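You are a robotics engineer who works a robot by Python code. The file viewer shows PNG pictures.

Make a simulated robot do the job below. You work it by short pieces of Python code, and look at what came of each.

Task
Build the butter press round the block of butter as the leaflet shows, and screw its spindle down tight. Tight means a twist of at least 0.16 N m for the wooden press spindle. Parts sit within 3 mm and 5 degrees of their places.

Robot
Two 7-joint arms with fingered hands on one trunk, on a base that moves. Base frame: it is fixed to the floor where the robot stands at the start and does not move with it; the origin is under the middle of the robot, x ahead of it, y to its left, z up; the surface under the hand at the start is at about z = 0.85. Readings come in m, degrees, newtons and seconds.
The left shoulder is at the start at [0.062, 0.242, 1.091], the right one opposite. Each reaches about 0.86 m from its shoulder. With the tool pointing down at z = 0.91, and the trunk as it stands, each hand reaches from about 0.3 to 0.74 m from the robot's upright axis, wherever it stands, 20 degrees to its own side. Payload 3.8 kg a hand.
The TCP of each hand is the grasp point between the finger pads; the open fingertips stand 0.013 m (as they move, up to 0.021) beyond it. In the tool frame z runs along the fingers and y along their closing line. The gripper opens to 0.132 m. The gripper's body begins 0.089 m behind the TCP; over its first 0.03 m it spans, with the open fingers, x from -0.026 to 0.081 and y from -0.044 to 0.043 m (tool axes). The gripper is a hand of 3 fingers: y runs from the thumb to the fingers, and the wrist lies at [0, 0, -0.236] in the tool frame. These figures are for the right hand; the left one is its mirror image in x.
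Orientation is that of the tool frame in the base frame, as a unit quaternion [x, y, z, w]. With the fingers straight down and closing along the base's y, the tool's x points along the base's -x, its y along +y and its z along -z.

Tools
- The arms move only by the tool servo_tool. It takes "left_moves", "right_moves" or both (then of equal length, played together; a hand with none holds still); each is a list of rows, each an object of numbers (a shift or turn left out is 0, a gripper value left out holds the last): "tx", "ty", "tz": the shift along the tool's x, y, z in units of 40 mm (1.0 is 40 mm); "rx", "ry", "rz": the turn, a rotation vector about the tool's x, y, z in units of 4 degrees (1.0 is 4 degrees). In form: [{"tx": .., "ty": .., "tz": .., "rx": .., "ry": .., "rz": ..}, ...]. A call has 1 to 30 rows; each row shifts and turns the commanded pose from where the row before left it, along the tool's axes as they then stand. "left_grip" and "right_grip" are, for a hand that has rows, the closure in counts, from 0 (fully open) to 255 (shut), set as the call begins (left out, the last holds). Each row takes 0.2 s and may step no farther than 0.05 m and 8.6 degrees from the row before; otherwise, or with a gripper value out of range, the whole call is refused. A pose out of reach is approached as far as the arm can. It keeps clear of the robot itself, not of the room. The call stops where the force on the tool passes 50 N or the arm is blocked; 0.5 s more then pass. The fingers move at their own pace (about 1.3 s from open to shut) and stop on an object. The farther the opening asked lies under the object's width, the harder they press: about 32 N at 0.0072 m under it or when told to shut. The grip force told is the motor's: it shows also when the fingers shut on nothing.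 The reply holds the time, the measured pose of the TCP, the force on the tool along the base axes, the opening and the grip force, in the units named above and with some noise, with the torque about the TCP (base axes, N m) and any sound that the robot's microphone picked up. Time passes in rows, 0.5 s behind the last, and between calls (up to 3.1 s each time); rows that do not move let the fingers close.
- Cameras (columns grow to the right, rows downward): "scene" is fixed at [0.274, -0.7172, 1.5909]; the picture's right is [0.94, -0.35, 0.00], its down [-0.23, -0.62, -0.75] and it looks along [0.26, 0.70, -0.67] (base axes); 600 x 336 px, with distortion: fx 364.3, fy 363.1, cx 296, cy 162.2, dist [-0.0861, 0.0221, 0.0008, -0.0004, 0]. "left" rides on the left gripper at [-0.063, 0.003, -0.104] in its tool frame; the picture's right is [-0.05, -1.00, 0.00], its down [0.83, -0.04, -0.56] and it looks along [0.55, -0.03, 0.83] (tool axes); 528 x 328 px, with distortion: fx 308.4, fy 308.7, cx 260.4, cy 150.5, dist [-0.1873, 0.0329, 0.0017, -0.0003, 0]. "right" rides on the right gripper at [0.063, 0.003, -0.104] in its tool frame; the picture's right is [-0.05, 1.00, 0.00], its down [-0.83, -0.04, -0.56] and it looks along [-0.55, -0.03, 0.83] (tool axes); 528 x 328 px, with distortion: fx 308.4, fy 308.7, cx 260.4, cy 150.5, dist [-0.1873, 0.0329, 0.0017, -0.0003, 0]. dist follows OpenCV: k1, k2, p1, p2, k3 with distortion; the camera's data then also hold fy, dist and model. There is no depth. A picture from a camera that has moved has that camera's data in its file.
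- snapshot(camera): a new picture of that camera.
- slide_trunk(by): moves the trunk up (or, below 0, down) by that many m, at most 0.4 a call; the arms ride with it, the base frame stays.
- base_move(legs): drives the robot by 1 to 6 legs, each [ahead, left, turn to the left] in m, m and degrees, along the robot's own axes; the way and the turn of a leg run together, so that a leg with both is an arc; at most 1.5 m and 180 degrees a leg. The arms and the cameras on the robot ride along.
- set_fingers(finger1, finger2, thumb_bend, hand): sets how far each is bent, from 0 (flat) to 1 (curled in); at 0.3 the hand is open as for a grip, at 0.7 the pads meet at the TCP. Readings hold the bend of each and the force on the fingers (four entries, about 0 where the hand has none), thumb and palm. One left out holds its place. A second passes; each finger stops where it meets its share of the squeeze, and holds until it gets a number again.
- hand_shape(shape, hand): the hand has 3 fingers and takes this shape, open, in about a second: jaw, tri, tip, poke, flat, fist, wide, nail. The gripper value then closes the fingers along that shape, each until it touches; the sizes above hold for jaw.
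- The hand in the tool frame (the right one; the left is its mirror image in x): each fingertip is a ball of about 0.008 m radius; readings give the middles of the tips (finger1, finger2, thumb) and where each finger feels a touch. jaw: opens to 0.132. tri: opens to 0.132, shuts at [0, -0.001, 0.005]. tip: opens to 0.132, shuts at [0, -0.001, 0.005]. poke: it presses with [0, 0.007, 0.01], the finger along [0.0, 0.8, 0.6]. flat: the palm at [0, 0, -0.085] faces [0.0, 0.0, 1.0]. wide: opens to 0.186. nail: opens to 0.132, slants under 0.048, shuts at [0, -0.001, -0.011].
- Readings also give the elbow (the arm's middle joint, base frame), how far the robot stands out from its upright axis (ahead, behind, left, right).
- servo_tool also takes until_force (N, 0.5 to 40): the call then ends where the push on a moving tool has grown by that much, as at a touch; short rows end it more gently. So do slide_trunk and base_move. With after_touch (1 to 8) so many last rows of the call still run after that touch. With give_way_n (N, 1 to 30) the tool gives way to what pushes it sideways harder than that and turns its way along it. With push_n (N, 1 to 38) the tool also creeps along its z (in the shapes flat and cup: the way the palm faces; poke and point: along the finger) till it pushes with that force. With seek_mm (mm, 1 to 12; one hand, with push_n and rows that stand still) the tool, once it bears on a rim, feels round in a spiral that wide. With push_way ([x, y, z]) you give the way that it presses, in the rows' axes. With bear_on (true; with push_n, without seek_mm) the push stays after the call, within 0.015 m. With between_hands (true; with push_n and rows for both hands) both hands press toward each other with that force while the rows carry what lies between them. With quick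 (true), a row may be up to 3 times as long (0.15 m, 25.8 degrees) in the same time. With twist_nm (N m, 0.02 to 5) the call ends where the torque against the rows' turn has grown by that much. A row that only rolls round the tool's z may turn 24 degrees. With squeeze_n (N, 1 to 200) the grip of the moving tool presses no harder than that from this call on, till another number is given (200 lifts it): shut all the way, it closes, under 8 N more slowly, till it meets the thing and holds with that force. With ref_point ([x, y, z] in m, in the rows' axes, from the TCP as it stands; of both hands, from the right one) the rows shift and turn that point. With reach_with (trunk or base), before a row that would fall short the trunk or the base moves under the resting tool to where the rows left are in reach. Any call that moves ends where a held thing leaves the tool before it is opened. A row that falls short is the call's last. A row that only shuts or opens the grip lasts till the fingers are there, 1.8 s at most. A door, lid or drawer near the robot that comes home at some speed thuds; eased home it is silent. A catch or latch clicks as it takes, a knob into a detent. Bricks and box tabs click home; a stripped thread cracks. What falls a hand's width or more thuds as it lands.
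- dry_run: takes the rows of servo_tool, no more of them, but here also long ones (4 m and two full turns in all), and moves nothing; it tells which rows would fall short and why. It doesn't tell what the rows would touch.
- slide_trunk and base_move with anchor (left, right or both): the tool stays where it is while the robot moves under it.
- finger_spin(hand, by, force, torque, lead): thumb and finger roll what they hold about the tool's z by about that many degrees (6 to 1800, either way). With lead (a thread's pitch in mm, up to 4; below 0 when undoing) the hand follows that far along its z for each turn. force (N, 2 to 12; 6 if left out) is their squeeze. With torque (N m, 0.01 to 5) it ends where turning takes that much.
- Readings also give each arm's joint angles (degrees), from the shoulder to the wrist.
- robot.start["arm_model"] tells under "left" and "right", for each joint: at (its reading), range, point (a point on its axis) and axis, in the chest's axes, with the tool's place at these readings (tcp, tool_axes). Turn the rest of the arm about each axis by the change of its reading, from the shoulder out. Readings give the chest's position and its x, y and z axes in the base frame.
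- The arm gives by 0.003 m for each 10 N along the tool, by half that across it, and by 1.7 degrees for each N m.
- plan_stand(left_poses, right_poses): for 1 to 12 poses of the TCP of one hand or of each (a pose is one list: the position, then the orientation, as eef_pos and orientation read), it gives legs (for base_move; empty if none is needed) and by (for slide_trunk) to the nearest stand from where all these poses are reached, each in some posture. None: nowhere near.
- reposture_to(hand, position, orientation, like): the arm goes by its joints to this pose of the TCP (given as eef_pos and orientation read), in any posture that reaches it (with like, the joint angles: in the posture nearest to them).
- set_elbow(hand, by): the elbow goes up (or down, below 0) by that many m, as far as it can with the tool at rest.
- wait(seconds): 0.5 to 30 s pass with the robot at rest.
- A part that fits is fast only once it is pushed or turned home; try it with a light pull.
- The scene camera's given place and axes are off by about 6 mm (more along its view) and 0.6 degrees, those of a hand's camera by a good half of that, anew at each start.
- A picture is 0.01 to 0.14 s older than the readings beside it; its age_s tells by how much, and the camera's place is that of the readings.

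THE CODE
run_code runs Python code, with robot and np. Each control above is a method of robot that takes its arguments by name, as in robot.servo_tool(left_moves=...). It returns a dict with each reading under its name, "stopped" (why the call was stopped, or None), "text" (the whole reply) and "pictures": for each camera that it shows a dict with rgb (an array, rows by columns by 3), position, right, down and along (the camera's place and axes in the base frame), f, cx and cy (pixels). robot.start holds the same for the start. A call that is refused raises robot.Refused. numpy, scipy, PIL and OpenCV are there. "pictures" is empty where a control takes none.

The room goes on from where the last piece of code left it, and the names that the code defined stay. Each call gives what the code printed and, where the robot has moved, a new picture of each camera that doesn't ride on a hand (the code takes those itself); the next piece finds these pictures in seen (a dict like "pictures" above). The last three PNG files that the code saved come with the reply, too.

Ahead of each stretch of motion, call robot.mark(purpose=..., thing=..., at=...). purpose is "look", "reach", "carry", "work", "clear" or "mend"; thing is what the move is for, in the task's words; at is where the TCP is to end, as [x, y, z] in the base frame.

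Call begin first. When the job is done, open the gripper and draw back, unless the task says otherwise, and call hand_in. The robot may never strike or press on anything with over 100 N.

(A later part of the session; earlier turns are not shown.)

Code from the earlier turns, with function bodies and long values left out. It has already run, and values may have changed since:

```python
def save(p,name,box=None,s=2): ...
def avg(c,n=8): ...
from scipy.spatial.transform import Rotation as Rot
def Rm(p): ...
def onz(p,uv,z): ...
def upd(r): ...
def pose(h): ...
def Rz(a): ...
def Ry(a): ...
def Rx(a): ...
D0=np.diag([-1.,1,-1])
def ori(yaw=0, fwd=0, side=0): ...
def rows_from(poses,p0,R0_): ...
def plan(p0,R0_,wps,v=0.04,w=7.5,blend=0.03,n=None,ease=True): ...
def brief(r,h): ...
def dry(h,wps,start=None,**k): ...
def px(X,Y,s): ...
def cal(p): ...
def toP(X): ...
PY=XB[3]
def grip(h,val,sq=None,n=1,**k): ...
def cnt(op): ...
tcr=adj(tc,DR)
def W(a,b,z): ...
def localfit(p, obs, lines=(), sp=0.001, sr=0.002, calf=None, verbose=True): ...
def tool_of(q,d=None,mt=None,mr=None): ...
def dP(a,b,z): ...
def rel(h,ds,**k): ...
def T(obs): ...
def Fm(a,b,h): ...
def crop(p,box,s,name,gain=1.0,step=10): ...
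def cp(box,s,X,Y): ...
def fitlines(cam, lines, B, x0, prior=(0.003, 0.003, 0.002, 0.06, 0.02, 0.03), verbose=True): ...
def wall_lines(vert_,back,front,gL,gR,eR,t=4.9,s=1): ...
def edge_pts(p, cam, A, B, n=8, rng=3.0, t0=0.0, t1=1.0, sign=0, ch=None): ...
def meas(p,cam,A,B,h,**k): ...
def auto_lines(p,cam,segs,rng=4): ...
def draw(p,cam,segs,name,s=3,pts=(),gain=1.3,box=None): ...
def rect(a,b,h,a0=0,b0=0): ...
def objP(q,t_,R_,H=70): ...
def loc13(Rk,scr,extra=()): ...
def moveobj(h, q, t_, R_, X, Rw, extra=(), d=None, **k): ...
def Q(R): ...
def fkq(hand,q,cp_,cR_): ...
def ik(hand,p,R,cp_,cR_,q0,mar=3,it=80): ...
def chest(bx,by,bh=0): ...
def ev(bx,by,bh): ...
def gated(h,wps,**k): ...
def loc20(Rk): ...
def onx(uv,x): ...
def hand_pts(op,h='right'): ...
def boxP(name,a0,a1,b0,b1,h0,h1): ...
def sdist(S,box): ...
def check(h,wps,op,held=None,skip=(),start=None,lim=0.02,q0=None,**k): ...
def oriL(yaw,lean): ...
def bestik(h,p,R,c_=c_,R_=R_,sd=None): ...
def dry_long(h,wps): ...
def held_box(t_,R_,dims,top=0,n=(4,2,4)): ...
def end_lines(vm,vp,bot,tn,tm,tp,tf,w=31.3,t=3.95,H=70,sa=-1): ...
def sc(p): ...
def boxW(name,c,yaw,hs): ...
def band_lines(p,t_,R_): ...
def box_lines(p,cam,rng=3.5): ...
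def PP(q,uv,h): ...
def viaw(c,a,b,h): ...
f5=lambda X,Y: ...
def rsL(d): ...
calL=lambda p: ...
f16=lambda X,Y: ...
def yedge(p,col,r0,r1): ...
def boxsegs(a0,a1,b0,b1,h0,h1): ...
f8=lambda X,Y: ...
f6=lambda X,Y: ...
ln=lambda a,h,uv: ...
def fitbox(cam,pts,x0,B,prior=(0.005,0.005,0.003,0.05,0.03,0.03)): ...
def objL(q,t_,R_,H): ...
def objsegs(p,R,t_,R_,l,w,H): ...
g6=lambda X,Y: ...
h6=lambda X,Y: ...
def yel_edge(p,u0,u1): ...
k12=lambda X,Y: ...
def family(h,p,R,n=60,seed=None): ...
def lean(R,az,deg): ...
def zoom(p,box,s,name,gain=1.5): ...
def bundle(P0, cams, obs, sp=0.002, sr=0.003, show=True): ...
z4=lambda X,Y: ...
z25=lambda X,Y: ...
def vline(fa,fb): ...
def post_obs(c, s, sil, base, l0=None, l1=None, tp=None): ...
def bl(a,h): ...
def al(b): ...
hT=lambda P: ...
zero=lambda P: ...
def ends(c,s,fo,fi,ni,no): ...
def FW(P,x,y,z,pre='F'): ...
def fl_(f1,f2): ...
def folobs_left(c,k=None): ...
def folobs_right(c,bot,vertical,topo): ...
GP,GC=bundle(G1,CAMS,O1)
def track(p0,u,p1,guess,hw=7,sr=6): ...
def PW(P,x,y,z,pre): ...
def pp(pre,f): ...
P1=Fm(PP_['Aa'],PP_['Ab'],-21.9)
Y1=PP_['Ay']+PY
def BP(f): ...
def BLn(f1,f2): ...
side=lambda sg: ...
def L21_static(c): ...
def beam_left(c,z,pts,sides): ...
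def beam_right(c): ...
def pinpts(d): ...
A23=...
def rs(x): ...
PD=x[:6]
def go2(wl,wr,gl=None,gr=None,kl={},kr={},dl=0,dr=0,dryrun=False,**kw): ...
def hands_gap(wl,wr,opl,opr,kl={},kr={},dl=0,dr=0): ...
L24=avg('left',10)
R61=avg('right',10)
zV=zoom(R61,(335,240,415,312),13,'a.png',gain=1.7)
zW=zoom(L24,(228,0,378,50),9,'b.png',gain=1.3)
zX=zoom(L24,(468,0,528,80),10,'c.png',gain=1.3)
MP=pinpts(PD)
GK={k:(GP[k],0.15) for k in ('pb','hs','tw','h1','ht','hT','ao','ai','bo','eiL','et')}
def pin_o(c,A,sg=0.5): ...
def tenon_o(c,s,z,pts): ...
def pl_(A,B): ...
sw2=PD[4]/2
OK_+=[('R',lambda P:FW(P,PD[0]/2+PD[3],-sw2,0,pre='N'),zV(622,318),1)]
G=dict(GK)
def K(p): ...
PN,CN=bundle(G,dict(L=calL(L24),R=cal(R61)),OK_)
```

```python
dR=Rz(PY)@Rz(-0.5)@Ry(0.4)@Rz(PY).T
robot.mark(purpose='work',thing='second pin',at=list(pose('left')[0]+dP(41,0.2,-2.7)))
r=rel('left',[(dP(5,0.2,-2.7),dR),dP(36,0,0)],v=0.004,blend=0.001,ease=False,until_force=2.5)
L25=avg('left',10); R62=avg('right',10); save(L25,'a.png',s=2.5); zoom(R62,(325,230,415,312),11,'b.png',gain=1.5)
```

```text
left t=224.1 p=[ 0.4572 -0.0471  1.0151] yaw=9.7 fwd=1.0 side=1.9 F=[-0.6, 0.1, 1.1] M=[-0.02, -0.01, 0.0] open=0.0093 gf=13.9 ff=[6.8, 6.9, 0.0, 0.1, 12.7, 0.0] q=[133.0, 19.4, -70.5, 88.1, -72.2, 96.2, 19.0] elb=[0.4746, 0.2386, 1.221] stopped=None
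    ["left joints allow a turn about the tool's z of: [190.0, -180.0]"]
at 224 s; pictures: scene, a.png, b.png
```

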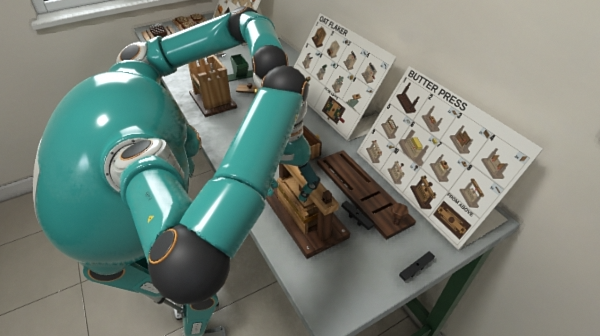

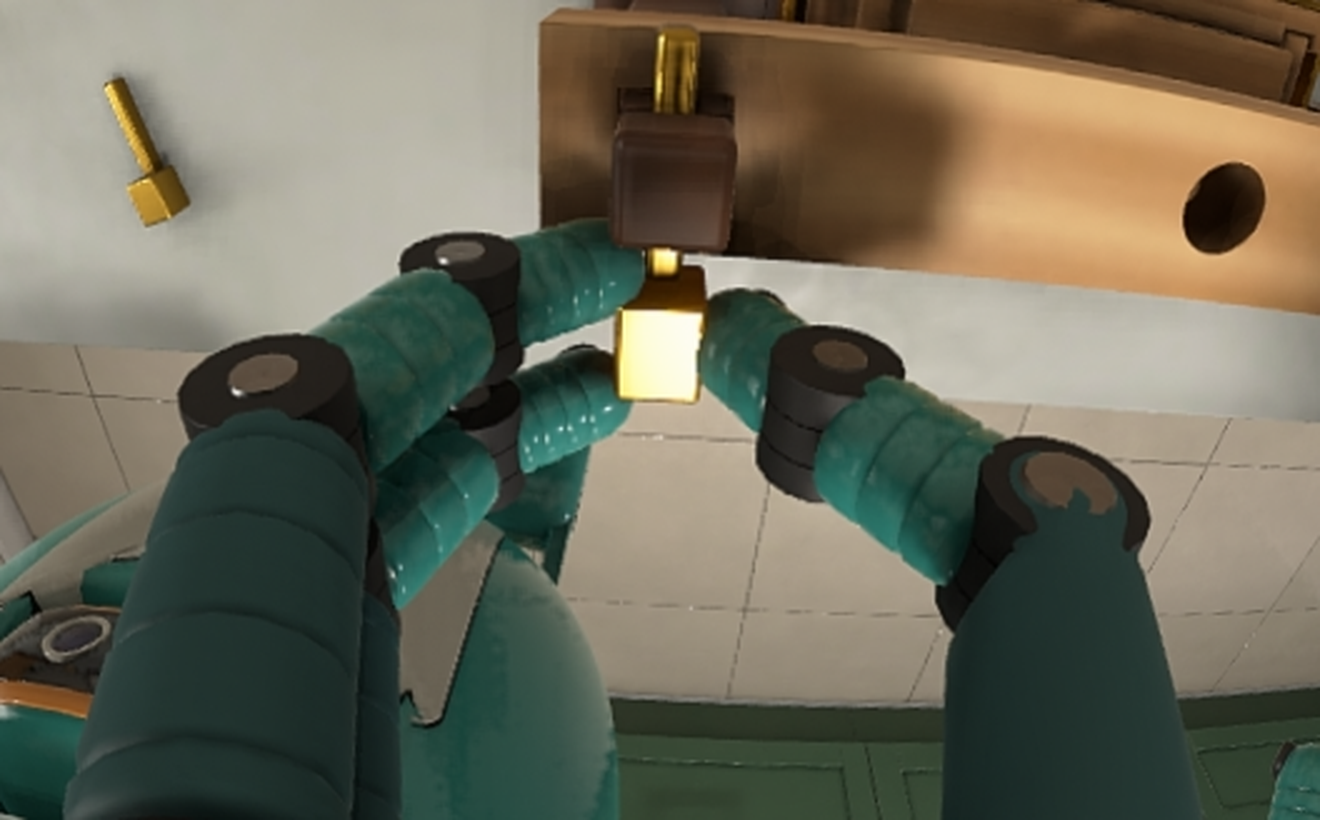

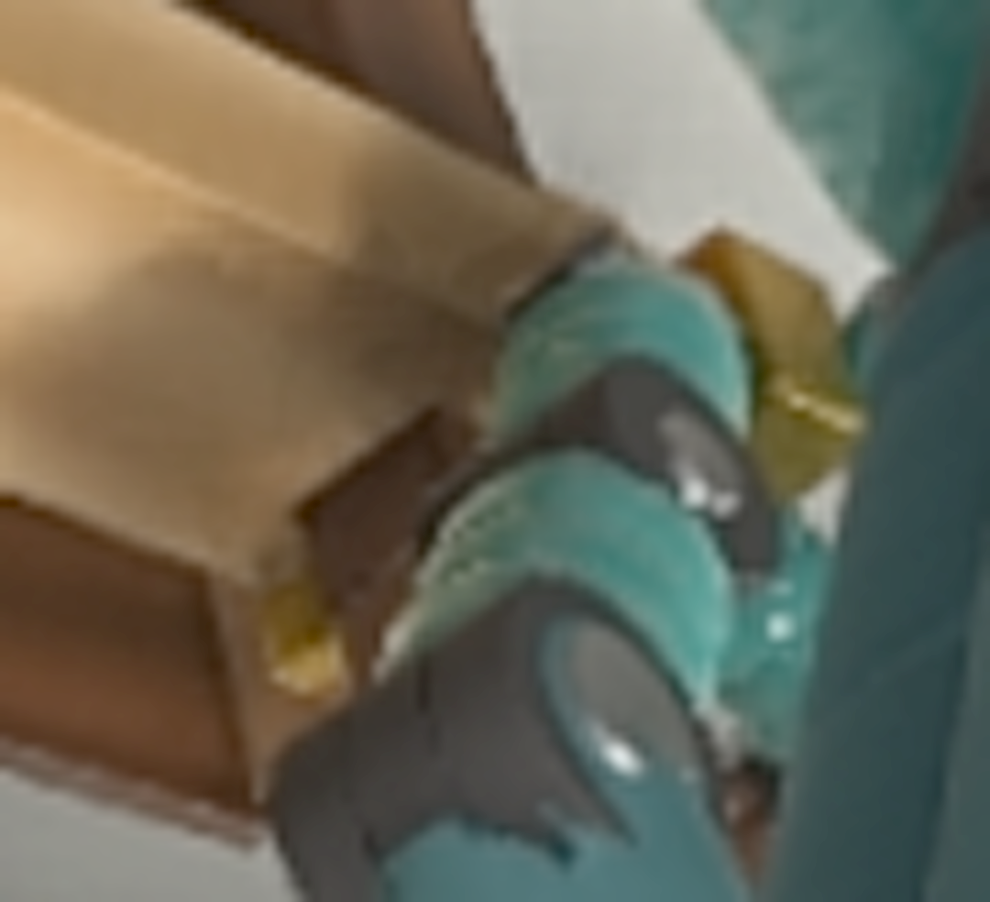

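```python
robot.mark(purpose='work',thing='second pin',at=list(pose('left')[0]+dP(-6,20,-3.5)))
r=grip('left',cnt(0.024))
L26=avg('left',6); save(L26,'a.png',(180,0,380,200),5)
```

```text
left t=225.3 p=[ 0.457  -0.0473  1.015 ] yaw=9.9 fwd=1.1 side=1.9 F=[-0.1, -0.5, -0.2] M=[-0.01, 0.0, 0.0] open=0.0238 gf=0.2 ff=[0.1, 0.0, 0.0, 0.1, 0.1, 0.0] q=[133.1, 19.4, -70.5, 88.1, -72.2, 96.2, 19.1] elb=[0.4746, 0.2386, 1.221] stopped=None
    ["left joints allow a turn about the tool's z of: [190.0, -180.0]"]
   tips [[-0.0113, 0.0207, 0.0047], [0.0118, 0.0202, 0.0053], [-0.0004, -0.0212, 0.0037]]
at 225 s; pictures: scene, a.png
```

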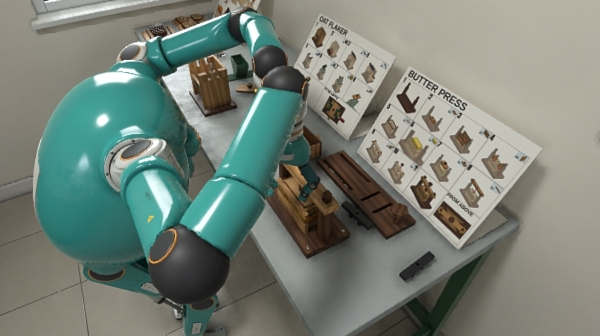

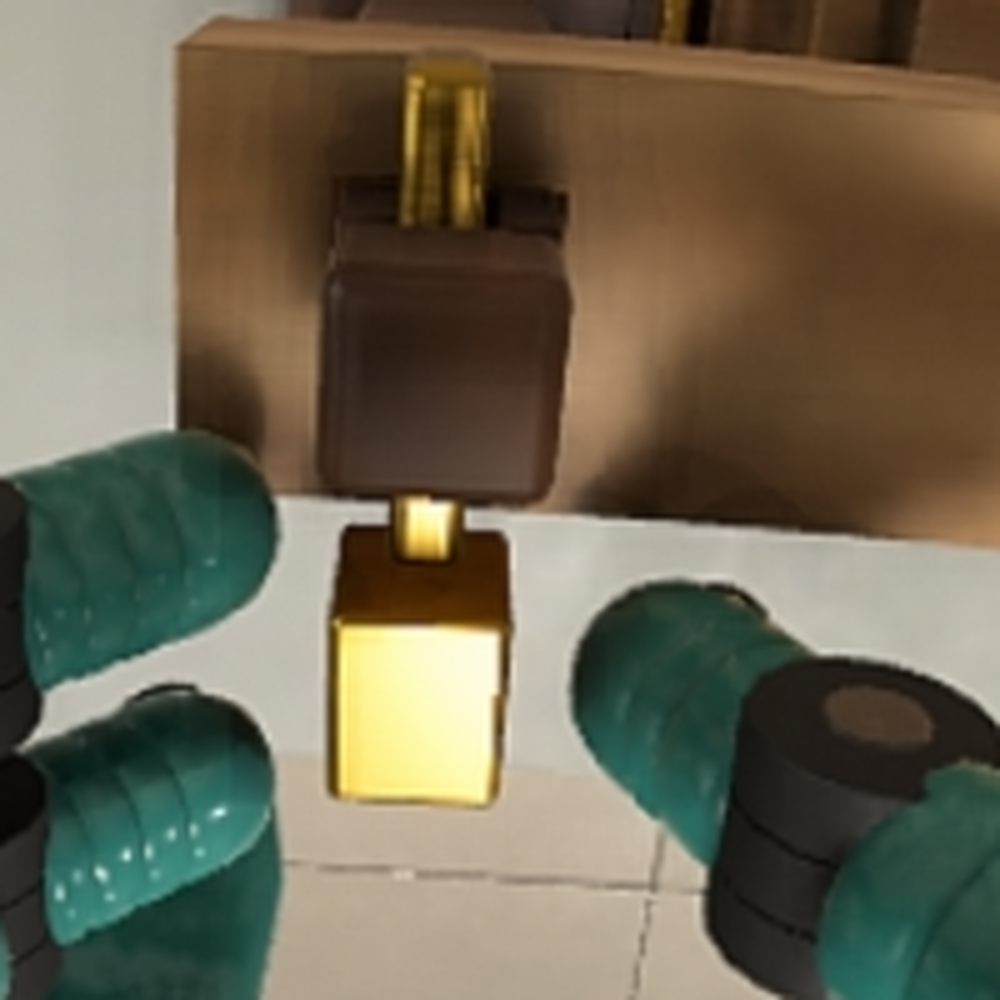

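```python
pl,Rl=pose('left')
w1=[(pl+dP(-22,0,-2),Rl),(pl+dP(-23,20.5,-4.5),Rl),(pl+dP(-16,20.5,-4.5),Rl)]
ps=plan(pl,Rl,w1,v=0.005,blend=0.004,ease=False); ps+=plan(ps[-1][0],Rl,[(pl+dP(-1,20.5,-4.5),Rl)],v=0.0025,ease=False); ps+=[(ps[-1][0]+dP(-4,0,0),Rl)]
rows=rows_from(ps,pl,Rl); print(len(rows))
r=upd(robot.servo_tool(left_moves=rows,until_force=4,after_touch=1)); brief(r,'left'); print(toP(pose('left')[0])*1000-toP(pl)*1000)
L27=avg('left',8); R63=avg('right',8); save(L27,'a.png',(180,0,420,200),5); zoom(R63,(325,230,415,312),11,'b.png',gain=1.5)
```

```text
17
left t=229.2 p=[ 0.4483 -0.0277  1.0096] yaw=9.3 fwd=0.6 side=2.1 F=[-2.9, -0.5, 0.4] M=[0.0, -0.05, -0.07] open=0.0239 gf=0.0 ff=[0.0, 0.0, 0.0, 0.1, 2.4, 0.1] q=[131.7, 22.3, -70.1, 93.6, -71.7, 96.0, 20.9] elb=[0.4779, 0.2603, 1.2176] stopped=stopped in row 17 (left hand): the force on the tool changed by as much as was asked; the commanded pose now lies on the row's line, as far along as the tool got
    ["left joints allow a turn about the tool's z of: [190.0, -180.0]", "stopped in row 17 (left hand): the force on the tool changed by as much as was asked; the commanded pose now lies on the row's line, as far along as the tool got"]
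[-5.21938113 20.79923221 -5.4       ]
at 229 s; pictures: scene, a.png, b.png
```

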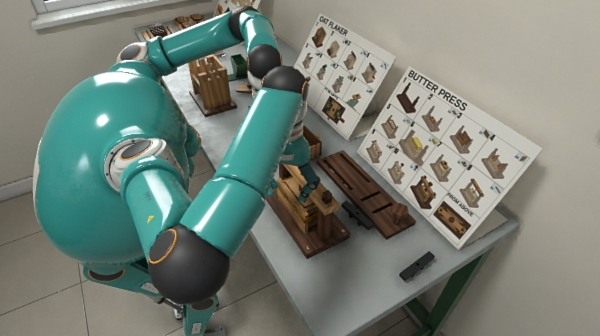

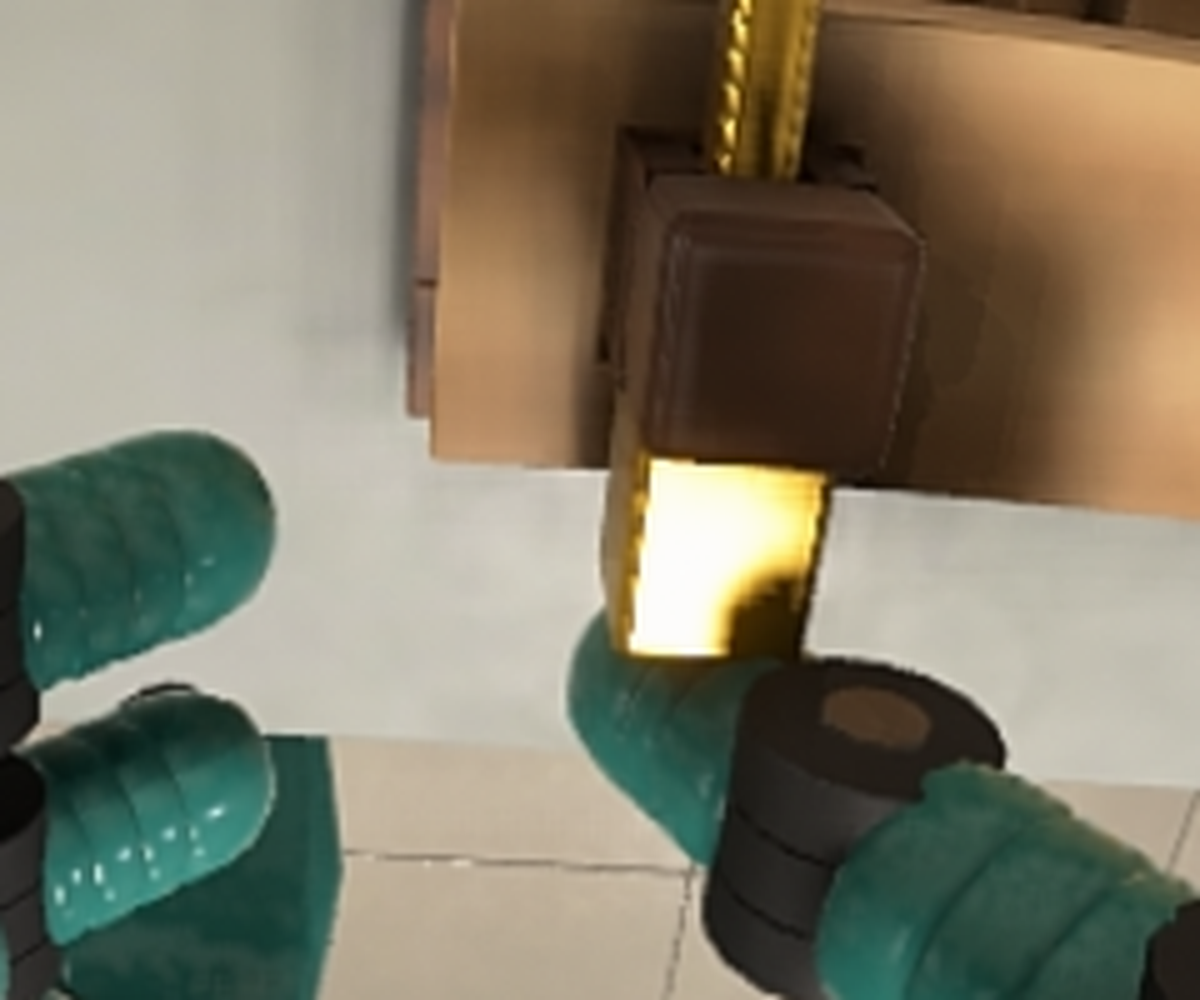

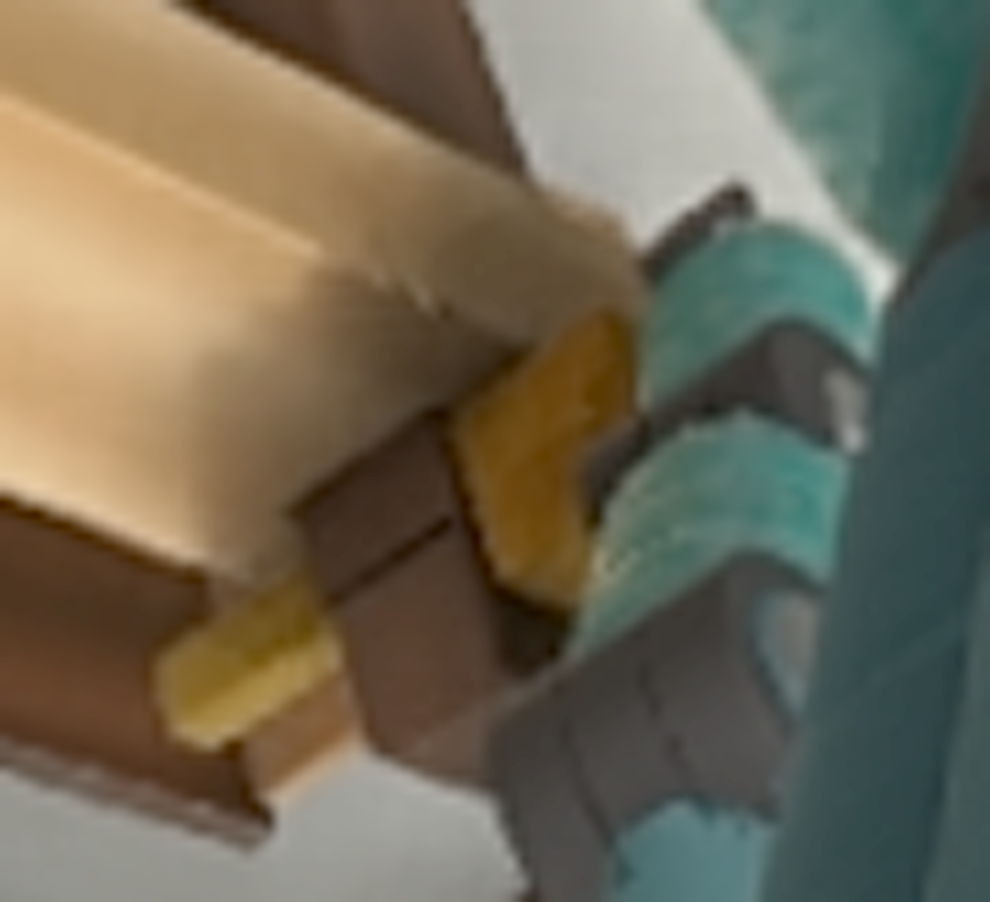

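```python
boxP('pinL',-26,32,89,104,128,143)
pl,Rl=pose('left'); pr,Rr=pose('right')
c=calL(L25); X1=onz(c,px(160,206,2.5),0.8647); print(X1,P1)
RV=lean(ori(66),66,18)
wl=[(pl+dP(-10,8,8),Rl),(pl+dP(-8,50,60),ori(15)),(np.array([0.56,0.14,1.08]),lean(ori(45),66,10)),(np.array([0.635,0.185,1.07]),RV)]
wr=[(Fm(-92,40,185),ori(42)),(Fm(-78,220,150),ori(30)),(P1+[0,0,0.09],ori(Y1)),(P1+[0,0,0.038],ori(Y1))]
KK=dict(kl=dict(v=0.027,w=6,blend=0.015),kr=dict(v=0.032),dr=8)
check('left',wl,0.024,lim=0.02); check('right',wr+[(P1+[0,0,0.015],ori(Y1))],0.034,lim=0.03); hands_gap(wl,wr,0.024,0.04,**KK); go2(wl,wr,dryrun=True,**KK)
```

```text
[0.38894851 0.13584242 0.8647    ] [0.39082537 0.13791968 0.84999045]
ik err 0.2 q [121.  56. -66.  77. -63.  99.  31.] | pinL-th 5@0.00, beam-th 16@0.00
ik err 0.3 q [130.  30. -92. 122.  98. -68.  -0.] | table-th 3@0.98, table-f2 3@0.98, table-f1 3@0.98
gap between the arms, mm [105. 121. 140. 162. 188. 214. 240. 267. 279. 283. 284. 286. 283. 276.
 261. 239. 220. 202. 185. 171. 162. 158. 155. 154.]
15 24
every row is in reach
at 229 s; pictures: scene
```

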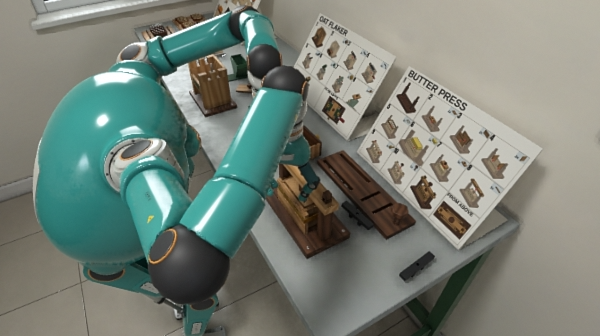

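```python
wl=[(pl+dP(-12,2,2),Rl),(pl+dP(-12,50,60),ori(15))]+wl[2:]
KK=dict(kl=dict(v=0.027,w=6,blend=0.012),kr=dict(v=0.032),dr=4)
hands_gap(wl,wr,0.024,0.04,**KK)
robot.mark(purpose='reach',thing='first pin',at=list(P1+[0,0,0.038]))
r=go2(wl,wr,gr=cnt(0.032),**KK)
L28=avg('left',8); R64=avg('right',8); save(L28,'a.png',s=2.5); save(R64,'b.png',s=2.5)
```

```text
gap between the arms, mm [101. 116. 133. 151. 159. 154. 153. 155. 158. 161. 167. 174. 181. 182.
 179. 171. 162. 158. 155. 154.]
16 20
every row is in reach
left t=233.6 p=[0.6339 0.1863 1.0716] yaw=66.1 fwd=-18.1 side=-0.4 F=[-0.5, 0.6, -0.1] M=[-0.02, 0.0, 0.0] open=0.0248 gf=0.1 ff=[0.0, 0.0, 0.1, 0.0, 0.1, 0.1] q=[119.7, 56.0, -64.7, 77.4, -63.5, 99.0, 31.2] elb=[0.4634, 0.4573, 1.2] stopped=None
    ["left joints allow a turn about the tool's z of: [200.0, -150.0]", "right joints allow a turn about the tool's z of: [200.0, -170.0]"]
right t=233.6 p=[0.3905 0.1381 0.8874] yaw=26.7 fwd=0.0 side=0.1 F=[0.0, 0.6, -0.6] M=[0.02, 0.04, -0.01] open=0.0317 gf=0.2 ff=[0.0, 0.0, 0.0, 0.1, 0.1, 0.0] q=[131.1, 31.4, -89.7, 122.3, 100.9, -70.1, -1.2] elb=[0.487, -0.129, 1.2179] stopped=None
    ["left joints allow a turn about the tool's z of: [200.0, -150.0]", "right joints allow a turn about the tool's z of: [200.0, -170.0]"]
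at 234 s; pictures: scene, a.png, b.png
```

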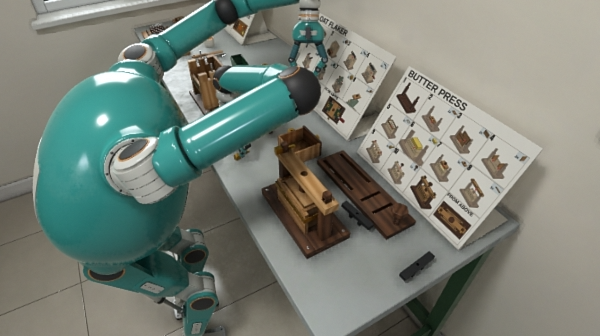

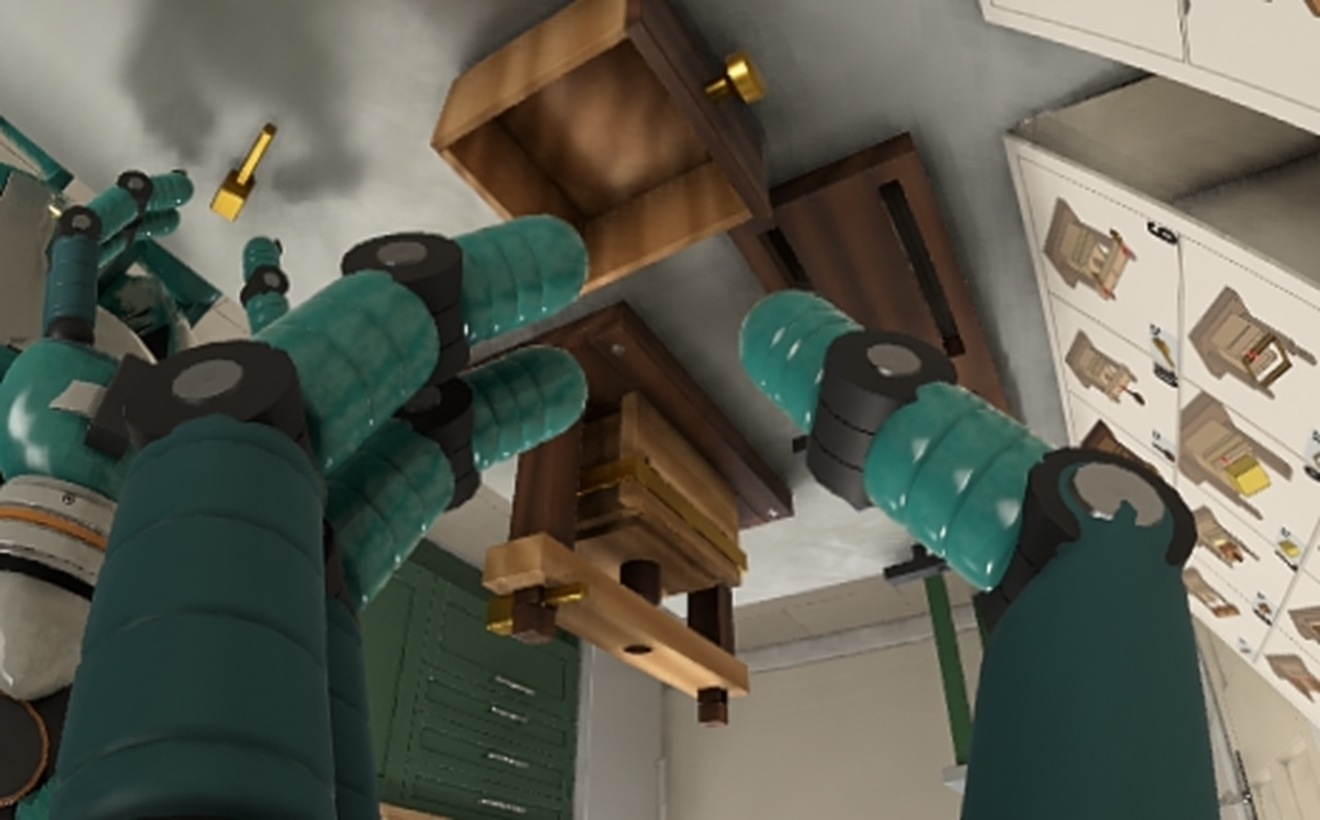

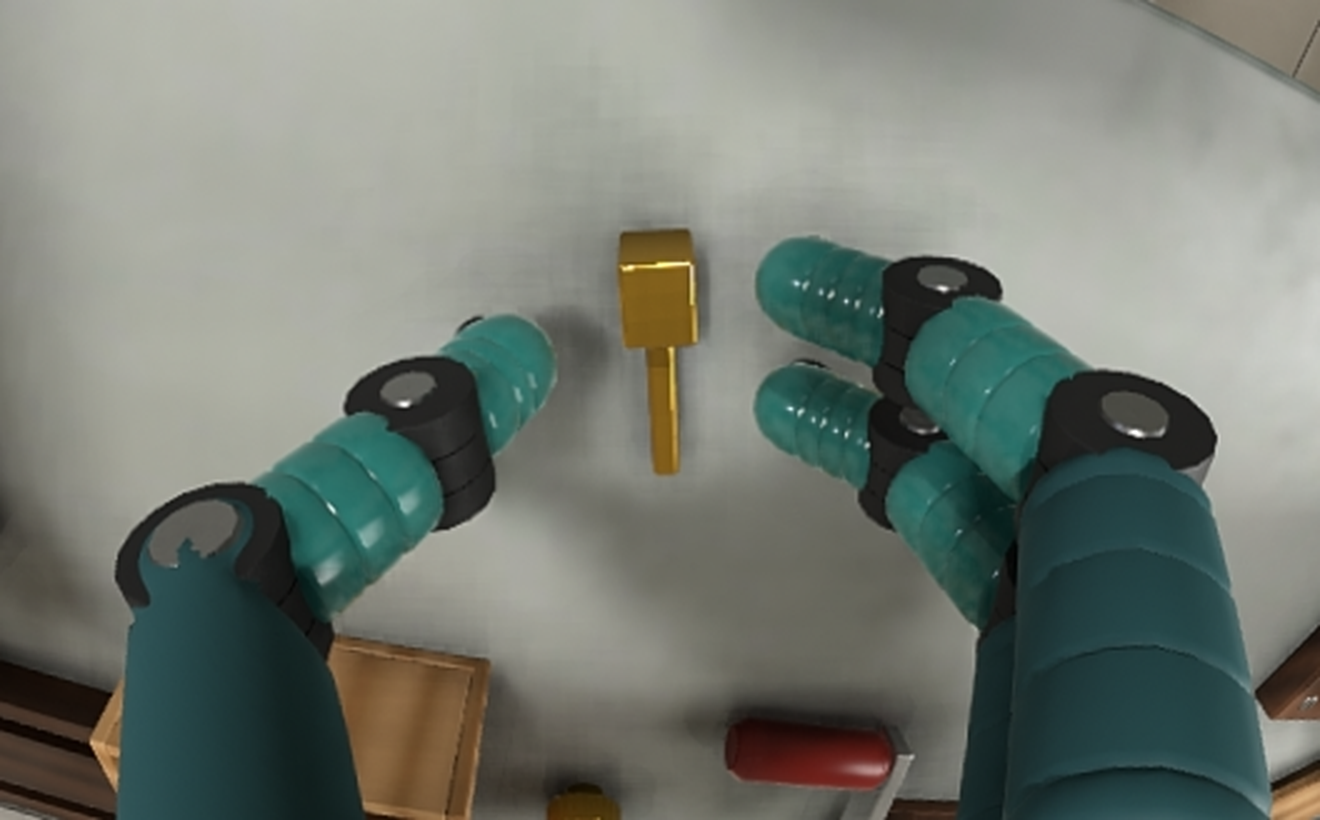

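```python
c64=cal(R64); pt,Rt=tool_of(c64)
A64={k:z25(*u) for k,u in dict(RR=(618,268),RL=(696,264),FL=(698,345),FR=(625,349),TR=(655,474),TL=(678,473),QR=(622,233),QL=(691,229)).items()}
t_,R_=fitbox(tcr,[(MP[k],u) for k,u in A64.items()],np.array([0,0,pt[2]-0.85,0,0,0]),D0.T,prior=(0.005,0.005,0.001,0.003,0.003,0.05))
print(pt,t_*1000,Rot.from_matrix(Rt@R_).as_euler('ZYX',degrees=True))
dy=Rot.from_matrix(Rt@R_).as_euler('ZYX',degrees=True)[0]-Rot.from_matrix(Rt@D0).as_euler('ZYX',degrees=True)[0]
pr,Rr=pose('right'); dxy=Rr@np.array([t_[0],t_[1]+0.0006,0]); print(dxy,dy)
ps=plan(pr,Rr,[(pr+dxy+[0,0,0.868-pr[2]],Rz(dy)@Rr)],v=0.005,ease=False); rows=rows_from(ps,pr,Rr)+[dict(tz=0.001/0.04)]*8+[dict(tz=-0.0015/0.04)]
robot.mark(purpose='reach',thing='first pin',at=list(pr+dxy+[0,0,0.865-pr[2]]))
r=upd(robot.servo_tool(right_moves=rows,until_force=1.5,after_touch=1)); brief(r,'right')
```

```text
[-0.98  0.57 37.95] [0.   0.08 0.2 ] res [ 0.5 -0.9 -0.2 -0.7 -0.4  0.6  0.1  0.2 -0.1  0.4  0.4  0.4 -0.3 -0.
  0.   0.3]
[0.38930733 0.13802342 0.88700123] [-0.97579322  0.57086623 37.95341912] [26.42082443  0.07662239  0.10186196]
[3.45377177e-04 1.48452258e-03 2.72907380e-06] -0.20412244471450336
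right t=236.5 p=[0.3898 0.1409 0.8655] yaw=26.2 fwd=-0.1 side=0.1 F=[-0.1, 0.3, -0.2] M=[-0.02, -0.01, 0.01] open=0.0317 gf=0.0 ff=[0.0, 0.0, 0.0, 0.0, 0.0, 0.1] q=[129.0, 29.9, -91.7, 122.0, 97.5, -68.9, 0.4] elb=[0.4919, -0.1243, 1.204] stopped=None
    ["right joints allow a turn about the tool's z of: [200.0, -170.0]", 'a touch in row 11; it went on from row 13']
at 237 s; pictures: scene
```

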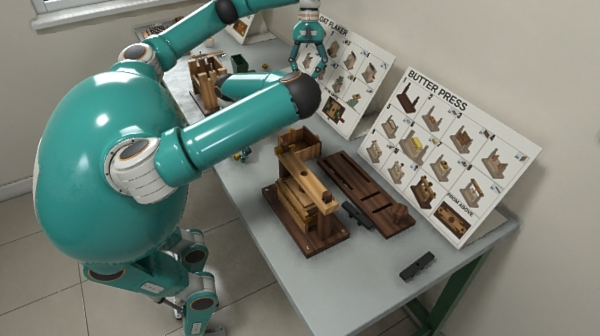

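```python
r=grip('right',255,sq=14,n=4)
R65=avg('right',8); save(R65,'a.png',(150,60,400,260),4)
pr,Rr=pose('right')
wr=[(pr+[0,0,0.03],Rr),(Fm(-82,235,150),ori(25)),(Fm(-95,60,178),ori(16)),(Fm(-82,-80,172),ori(PY)),(Fm(-69,-96.75,146),ori(PY))]
hp=np.array([[x,0,z,0.004] for x in (-0.047,-0.03,-0.01,0.009) for z in (0.005,0.011)])
check('right',wr,0.012,held=hp,lim=0.03); d=dry('right',wr,v=0.03)
```

```text
right t=238.7 p=[0.3899 0.1409 0.8654] yaw=26.2 fwd=-0.1 side=0.1 F=[-0.7, 1.3, -1.1] M=[-0.01, 0.01, 0.0] open=0.0079 gf=14.0 ff=[8.0, 6.4, 0.0, 0.0, 14.1, 0.1] q=[129.0, 29.9, -91.7, 122.0, 97.5, -68.9, 0.4] elb=[0.4919, -0.1243, 1.204] stopped=None
    ["right joints allow a turn about the tool's z of: [200.0, -170.0]"]
   tips [[0.0117, 0.0122, 0.0046], [-0.012, 0.0123, 0.0053], [-0.0003, -0.0116, 0.0039]]
ik err 0.3 q [125. 109. -80. 129. 115. -96. -52.] | beam-held 4@0.98, tenonR-held 9@0.98, table-held 12@0.00, table-th 15@0.00, table-f2 15@0.00, table-f1 15@0.00, pinL-held 23@0.56, postR-held 25@0.98
19 every row is in reach
right fingertips at the last pose, as now bent (base frame): [[0.437, -0.235, 1.013], [0.46, -0.231, 1.013], [0.453, -0.257, 1.014]]
at 239 s; pictures: scene, a.png
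```

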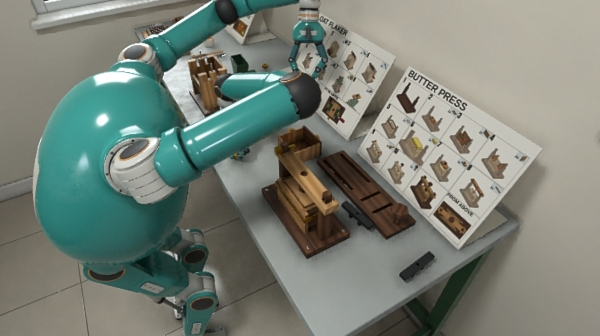

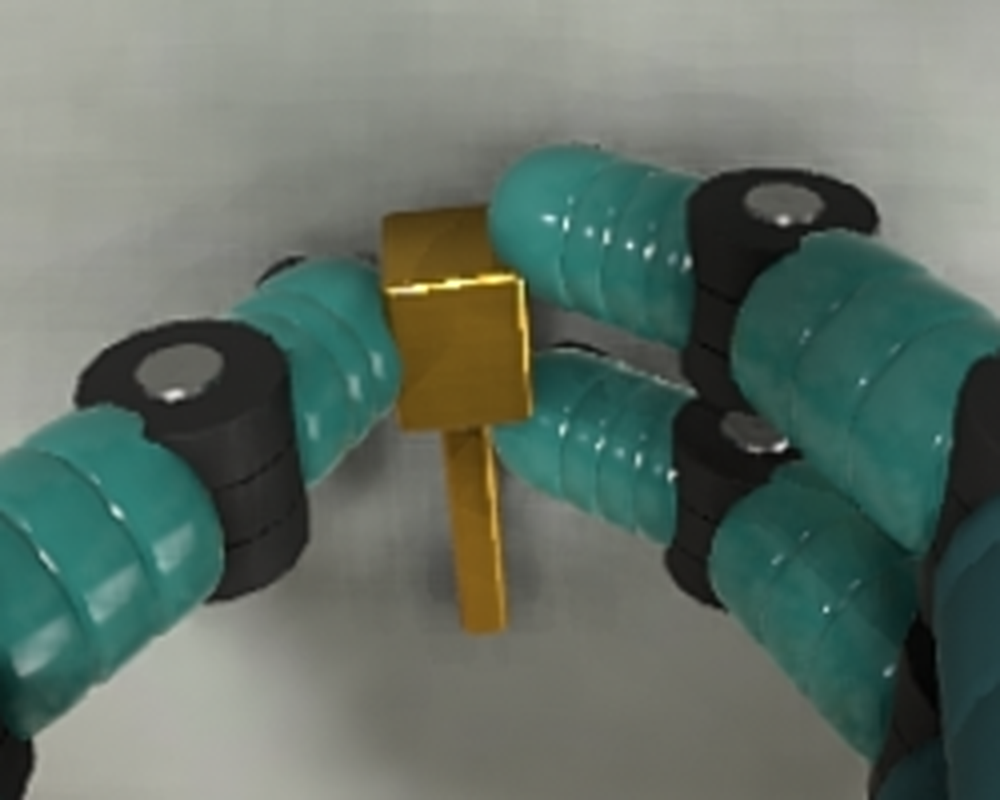

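```python
wr=[(pr+[0,0,0.03],Rr),(Fm(-84,235,150),ori(25)),(Fm(-98,60,180),ori(16)),(Fm(-84,-80,172),ori(PY-2)),(Fm(-70.5,-97,147),ori(PY-2.7))]
robot.mark(purpose='carry',thing='first pin',at=list(Fm(-70.5,-97,147)))
gated('right',wr,v=0.028)
R66=avg('right',10); L29=avg('left',10); save(R66,'a.png',s=2.5); zY=zoom(R66,(225,105,305,265),6,'b.png',gain=1.4); zZ=zoom(L29,(225,245,315,300),12,'c.png',gain=1.4)
```

```text
21 every row is in reach
right fingertips at the last pose, as now bent (base frame): [[0.436, -0.235, 1.014], [0.46, -0.232, 1.014], [0.451, -0.258, 1.015]]
right t=243.3 p=[ 0.4481 -0.2464  1.0192] yaw=7.2 fwd=0.0 side=0.1 F=[-0.5, -0.3, -0.4] M=[0.0, -0.01, 0.01] open=0.008 gf=14.1 ff=[8.3, 6.9, 0.0, 0.1, 13.7, 0.0] q=[122.7, 109.4, -76.9, 128.8, 115.8, -96.4, -49.3] elb=[0.2336, -0.4475, 1.2093] stopped=None
    ["right joints allow a turn about the tool's z of: [220.0, -120.0]"]
at 243 s; pictures: scene, a.png, b.png, c.png
```

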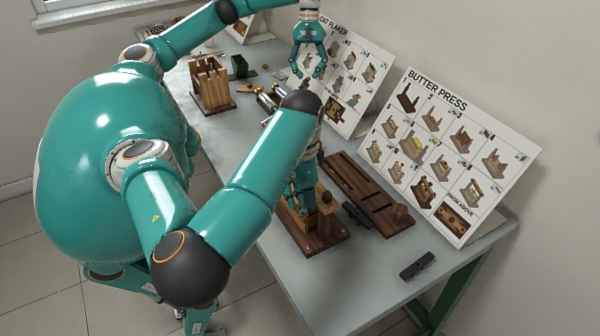

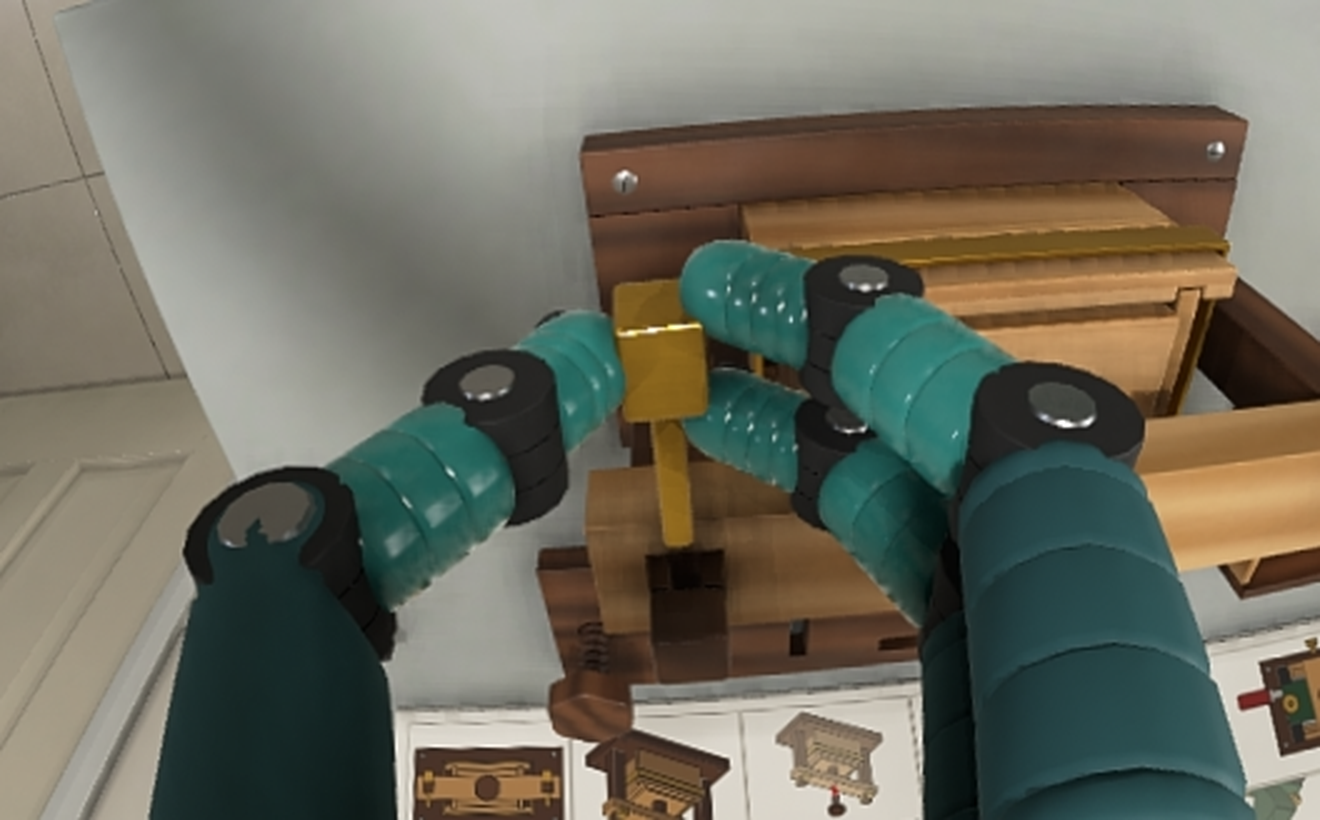

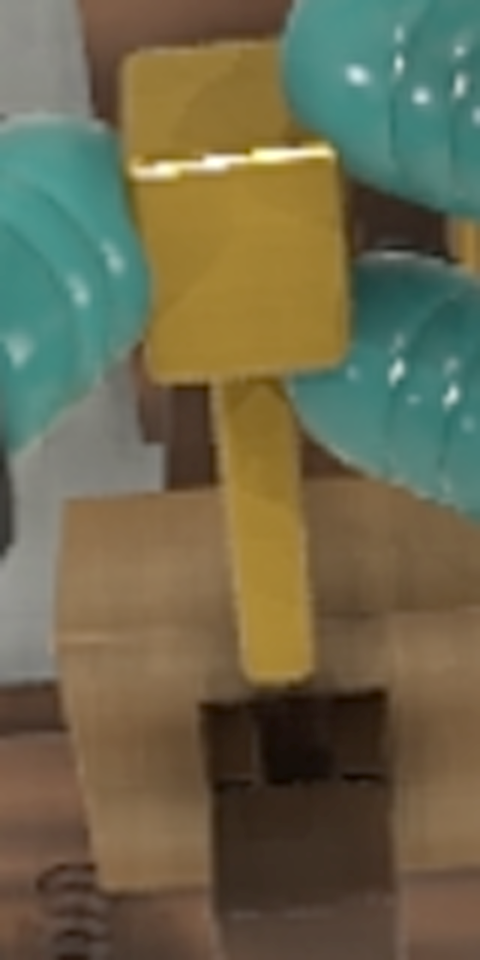

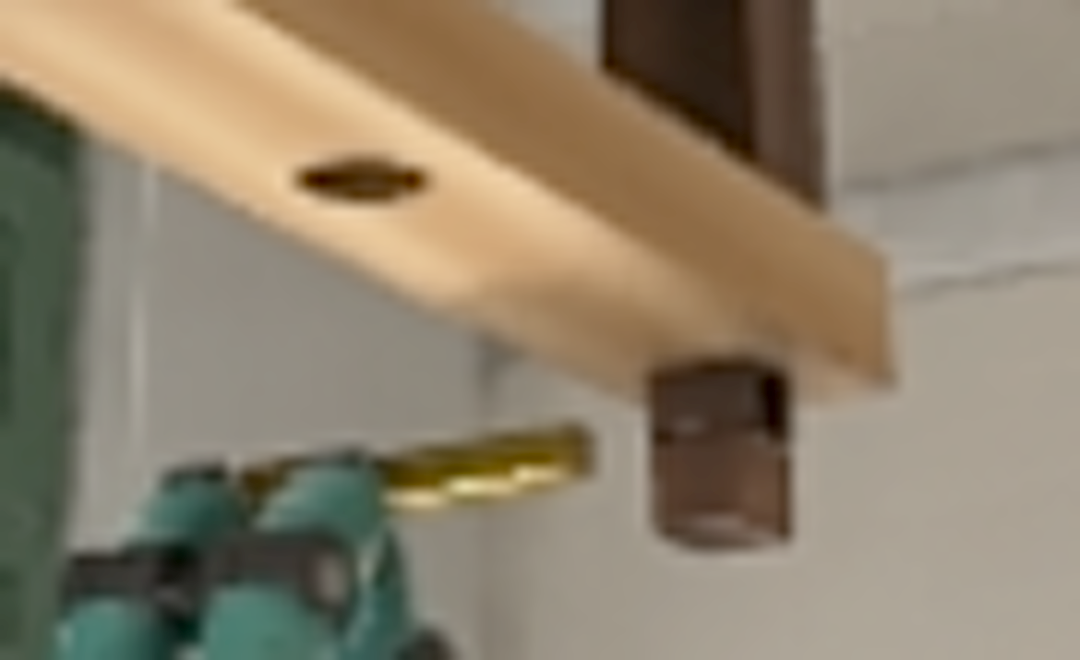

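```python
A66={k:zY(*u) for k,u in dict(RR=(127,168),RL=(343,150),FL=(353,368),FR=(150,388),TR=(246,688),TL=(316,683),QR=(120,50)).items()}
O_=pin_o('R',A66)+[('R',pl_((10,-sw2,PD[5]),(45,-sw2,PD[5])),zY(215,410)),('R',pl_((10,sw2,PD[5]),(45,sw2,PD[5])),zY(302,470))]
O_+=[('R',lambda P:(-50,-107.8,0.6),z25(625,182)),('R',lambda P:(-50,107.8,0.6),z25(1215,150)),('R',lambda P:(-61.1,-120.7,0),z25(581,153),.8),('R',lambda P:(-61.1,120.7,0),z25(1248,121),.8),('R',lambda P:(-P['ai'],P['bo'],P['hT']),z25(1232,297),.8)]
O_+=tenon_o('R',-1,zY,[(-1,-1,'h1',(211,787),.6),(-1,1,'h1',(390,778),.6),(-1,-1,'ht',(213,912),.8),(-1,1,'ht',(402,902),.8)])
O_+=[('L',lambda P:(0,0,P['hb']),zZ(361,179),.7),('L',lambda P:(50,107.8,0.6),z25(618,349),.7),('L',lambda P:(50,-107.8,0.6),z25(773,513),.7)]
O_+=tenon_o('L',-1,zZ,[(-1,1,'h1',(652,432),.6),(1,1,'h1',(752,420),.8),(1,-1,'ht',(792,540),.8),(-1,1,'ht',(655,522),.8),(1,-1,'h1',(790,440),.8),(-1,1,'hb',(649,372),.6)])
O_+=[('L',pl_((10,sw2,0),(45,sw2,0)),u) for u in (zZ(400,457),zZ(560,427))]+[('L',pl_((10,-sw2,PD[5]),(45,-sw2,PD[5])),u) for u in (zZ(420,509),zZ(560,481))]+[('L',lambda P:FW(P,PD[0]/2+PD[3],-sw2,PD[5]/2,pre='N'),zZ(597,455),.7)]
G=dict(GK); G.update(Na=(-70,4),Nb=(-96.7,4),Nh=(133,3),Ny=(0,2),Np=(0,2),Nr=(0,2))
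PN,CN=bundle(G,dict(L=calL(L29),R=cal(R66)),O_)
print('tip bottom',FW(PN,PD[0]/2+PD[3],0,0,'N').round(2), 'tcp',toP(tool_of(CN['R'])[0])*1000)
```

```text
pb=96.76±0.15, hs=108.21±0.15, tw=7.74±0.11, h1=137.50±0.14, ht=151.31±0.15, hT=69.71±0.15, ao=37.64±0.15, ai=28.23±0.15, bo=69.32±0.15, eiL=49.90±0.15, et=8.36±0.15, hb=127.93±0.38, Na=-69.47±0.53, Nb=-97.30±0.30, Nh=134.25±0.62, Ny=-0.53±0.26, Np=1.40±0.45, Nr=-1.48±0.78
L [-0.1  0.3 -1.1] [ 0.13  0.01 -0.08] [0.1-0.] [-0.40.4] [0.1-0.3] [-0.20.] [-0.2-0.2] [0.90.] [-0.30.8] [0.70.2] [-0.1-0.6] [0.1] [-0.1] [0.2] [-0.2] [0.10.]
R [ 1.4  2.1 -1.4] [ 0.01 -0.04  0.04] [-0.9-0.3] [-0.-0.7] [0.30.7] [0.20.4] [0.2-0.1] [-0.4-0.2] [0.40.3] [0.5] [-0.7] [-0.1-0.2] [0.10.1] [0.3-0.1] [-0.0.1] [-0.80.1] [0.30.2] [-0.3-0.5] [0.30.6] [0.-0.1]
tip bottom [-22.1  -97.73 133.09] tcp [-67.89651097 -97.81566269 145.87446104]
at 243 s; pictures: none, as the robot has not moved
```

```python
dR=Rz(PY)@Rz(0.55)@Ry(-1.1)@Rx(1.2)@Rz(PY).T
robot.mark(purpose='work',thing='first pin',at=list(pose('right')[0]+dP(42,0.3,-4.2)))
r=rel('right',[(dP(6,0.3,-4.2),dR),dP(36,0,0)],v=0.004,blend=0.001,ease=False,until_force=2.5)
R67=avg('right',8); L30=avg('left',10); save(R67,'a.png',s=2.5); zoom(L30,(225,245,315,300),12,'c.png',gain=1.4)
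```

```text
right t=245.9 p=[ 0.4893 -0.2384  1.0152] yaw=7.9 fwd=0.9 side=1.4 F=[-1.0, 0.3, 0.2] M=[0.02, 0.02, 0.01] open=0.008 gf=14.0 ff=[8.4, 8.1, 0.0, 0.0, 13.9, 0.0] q=[120.4, 103.7, -77.1, 122.2, 113.4, -94.0, -51.2] elb=[0.2638, -0.4398, 1.2075] stopped=None
    ["right joints allow a turn about the tool's z of: [220.0, -120.0]"]
at 246 s; pictures: scene, a.png, c.png
```

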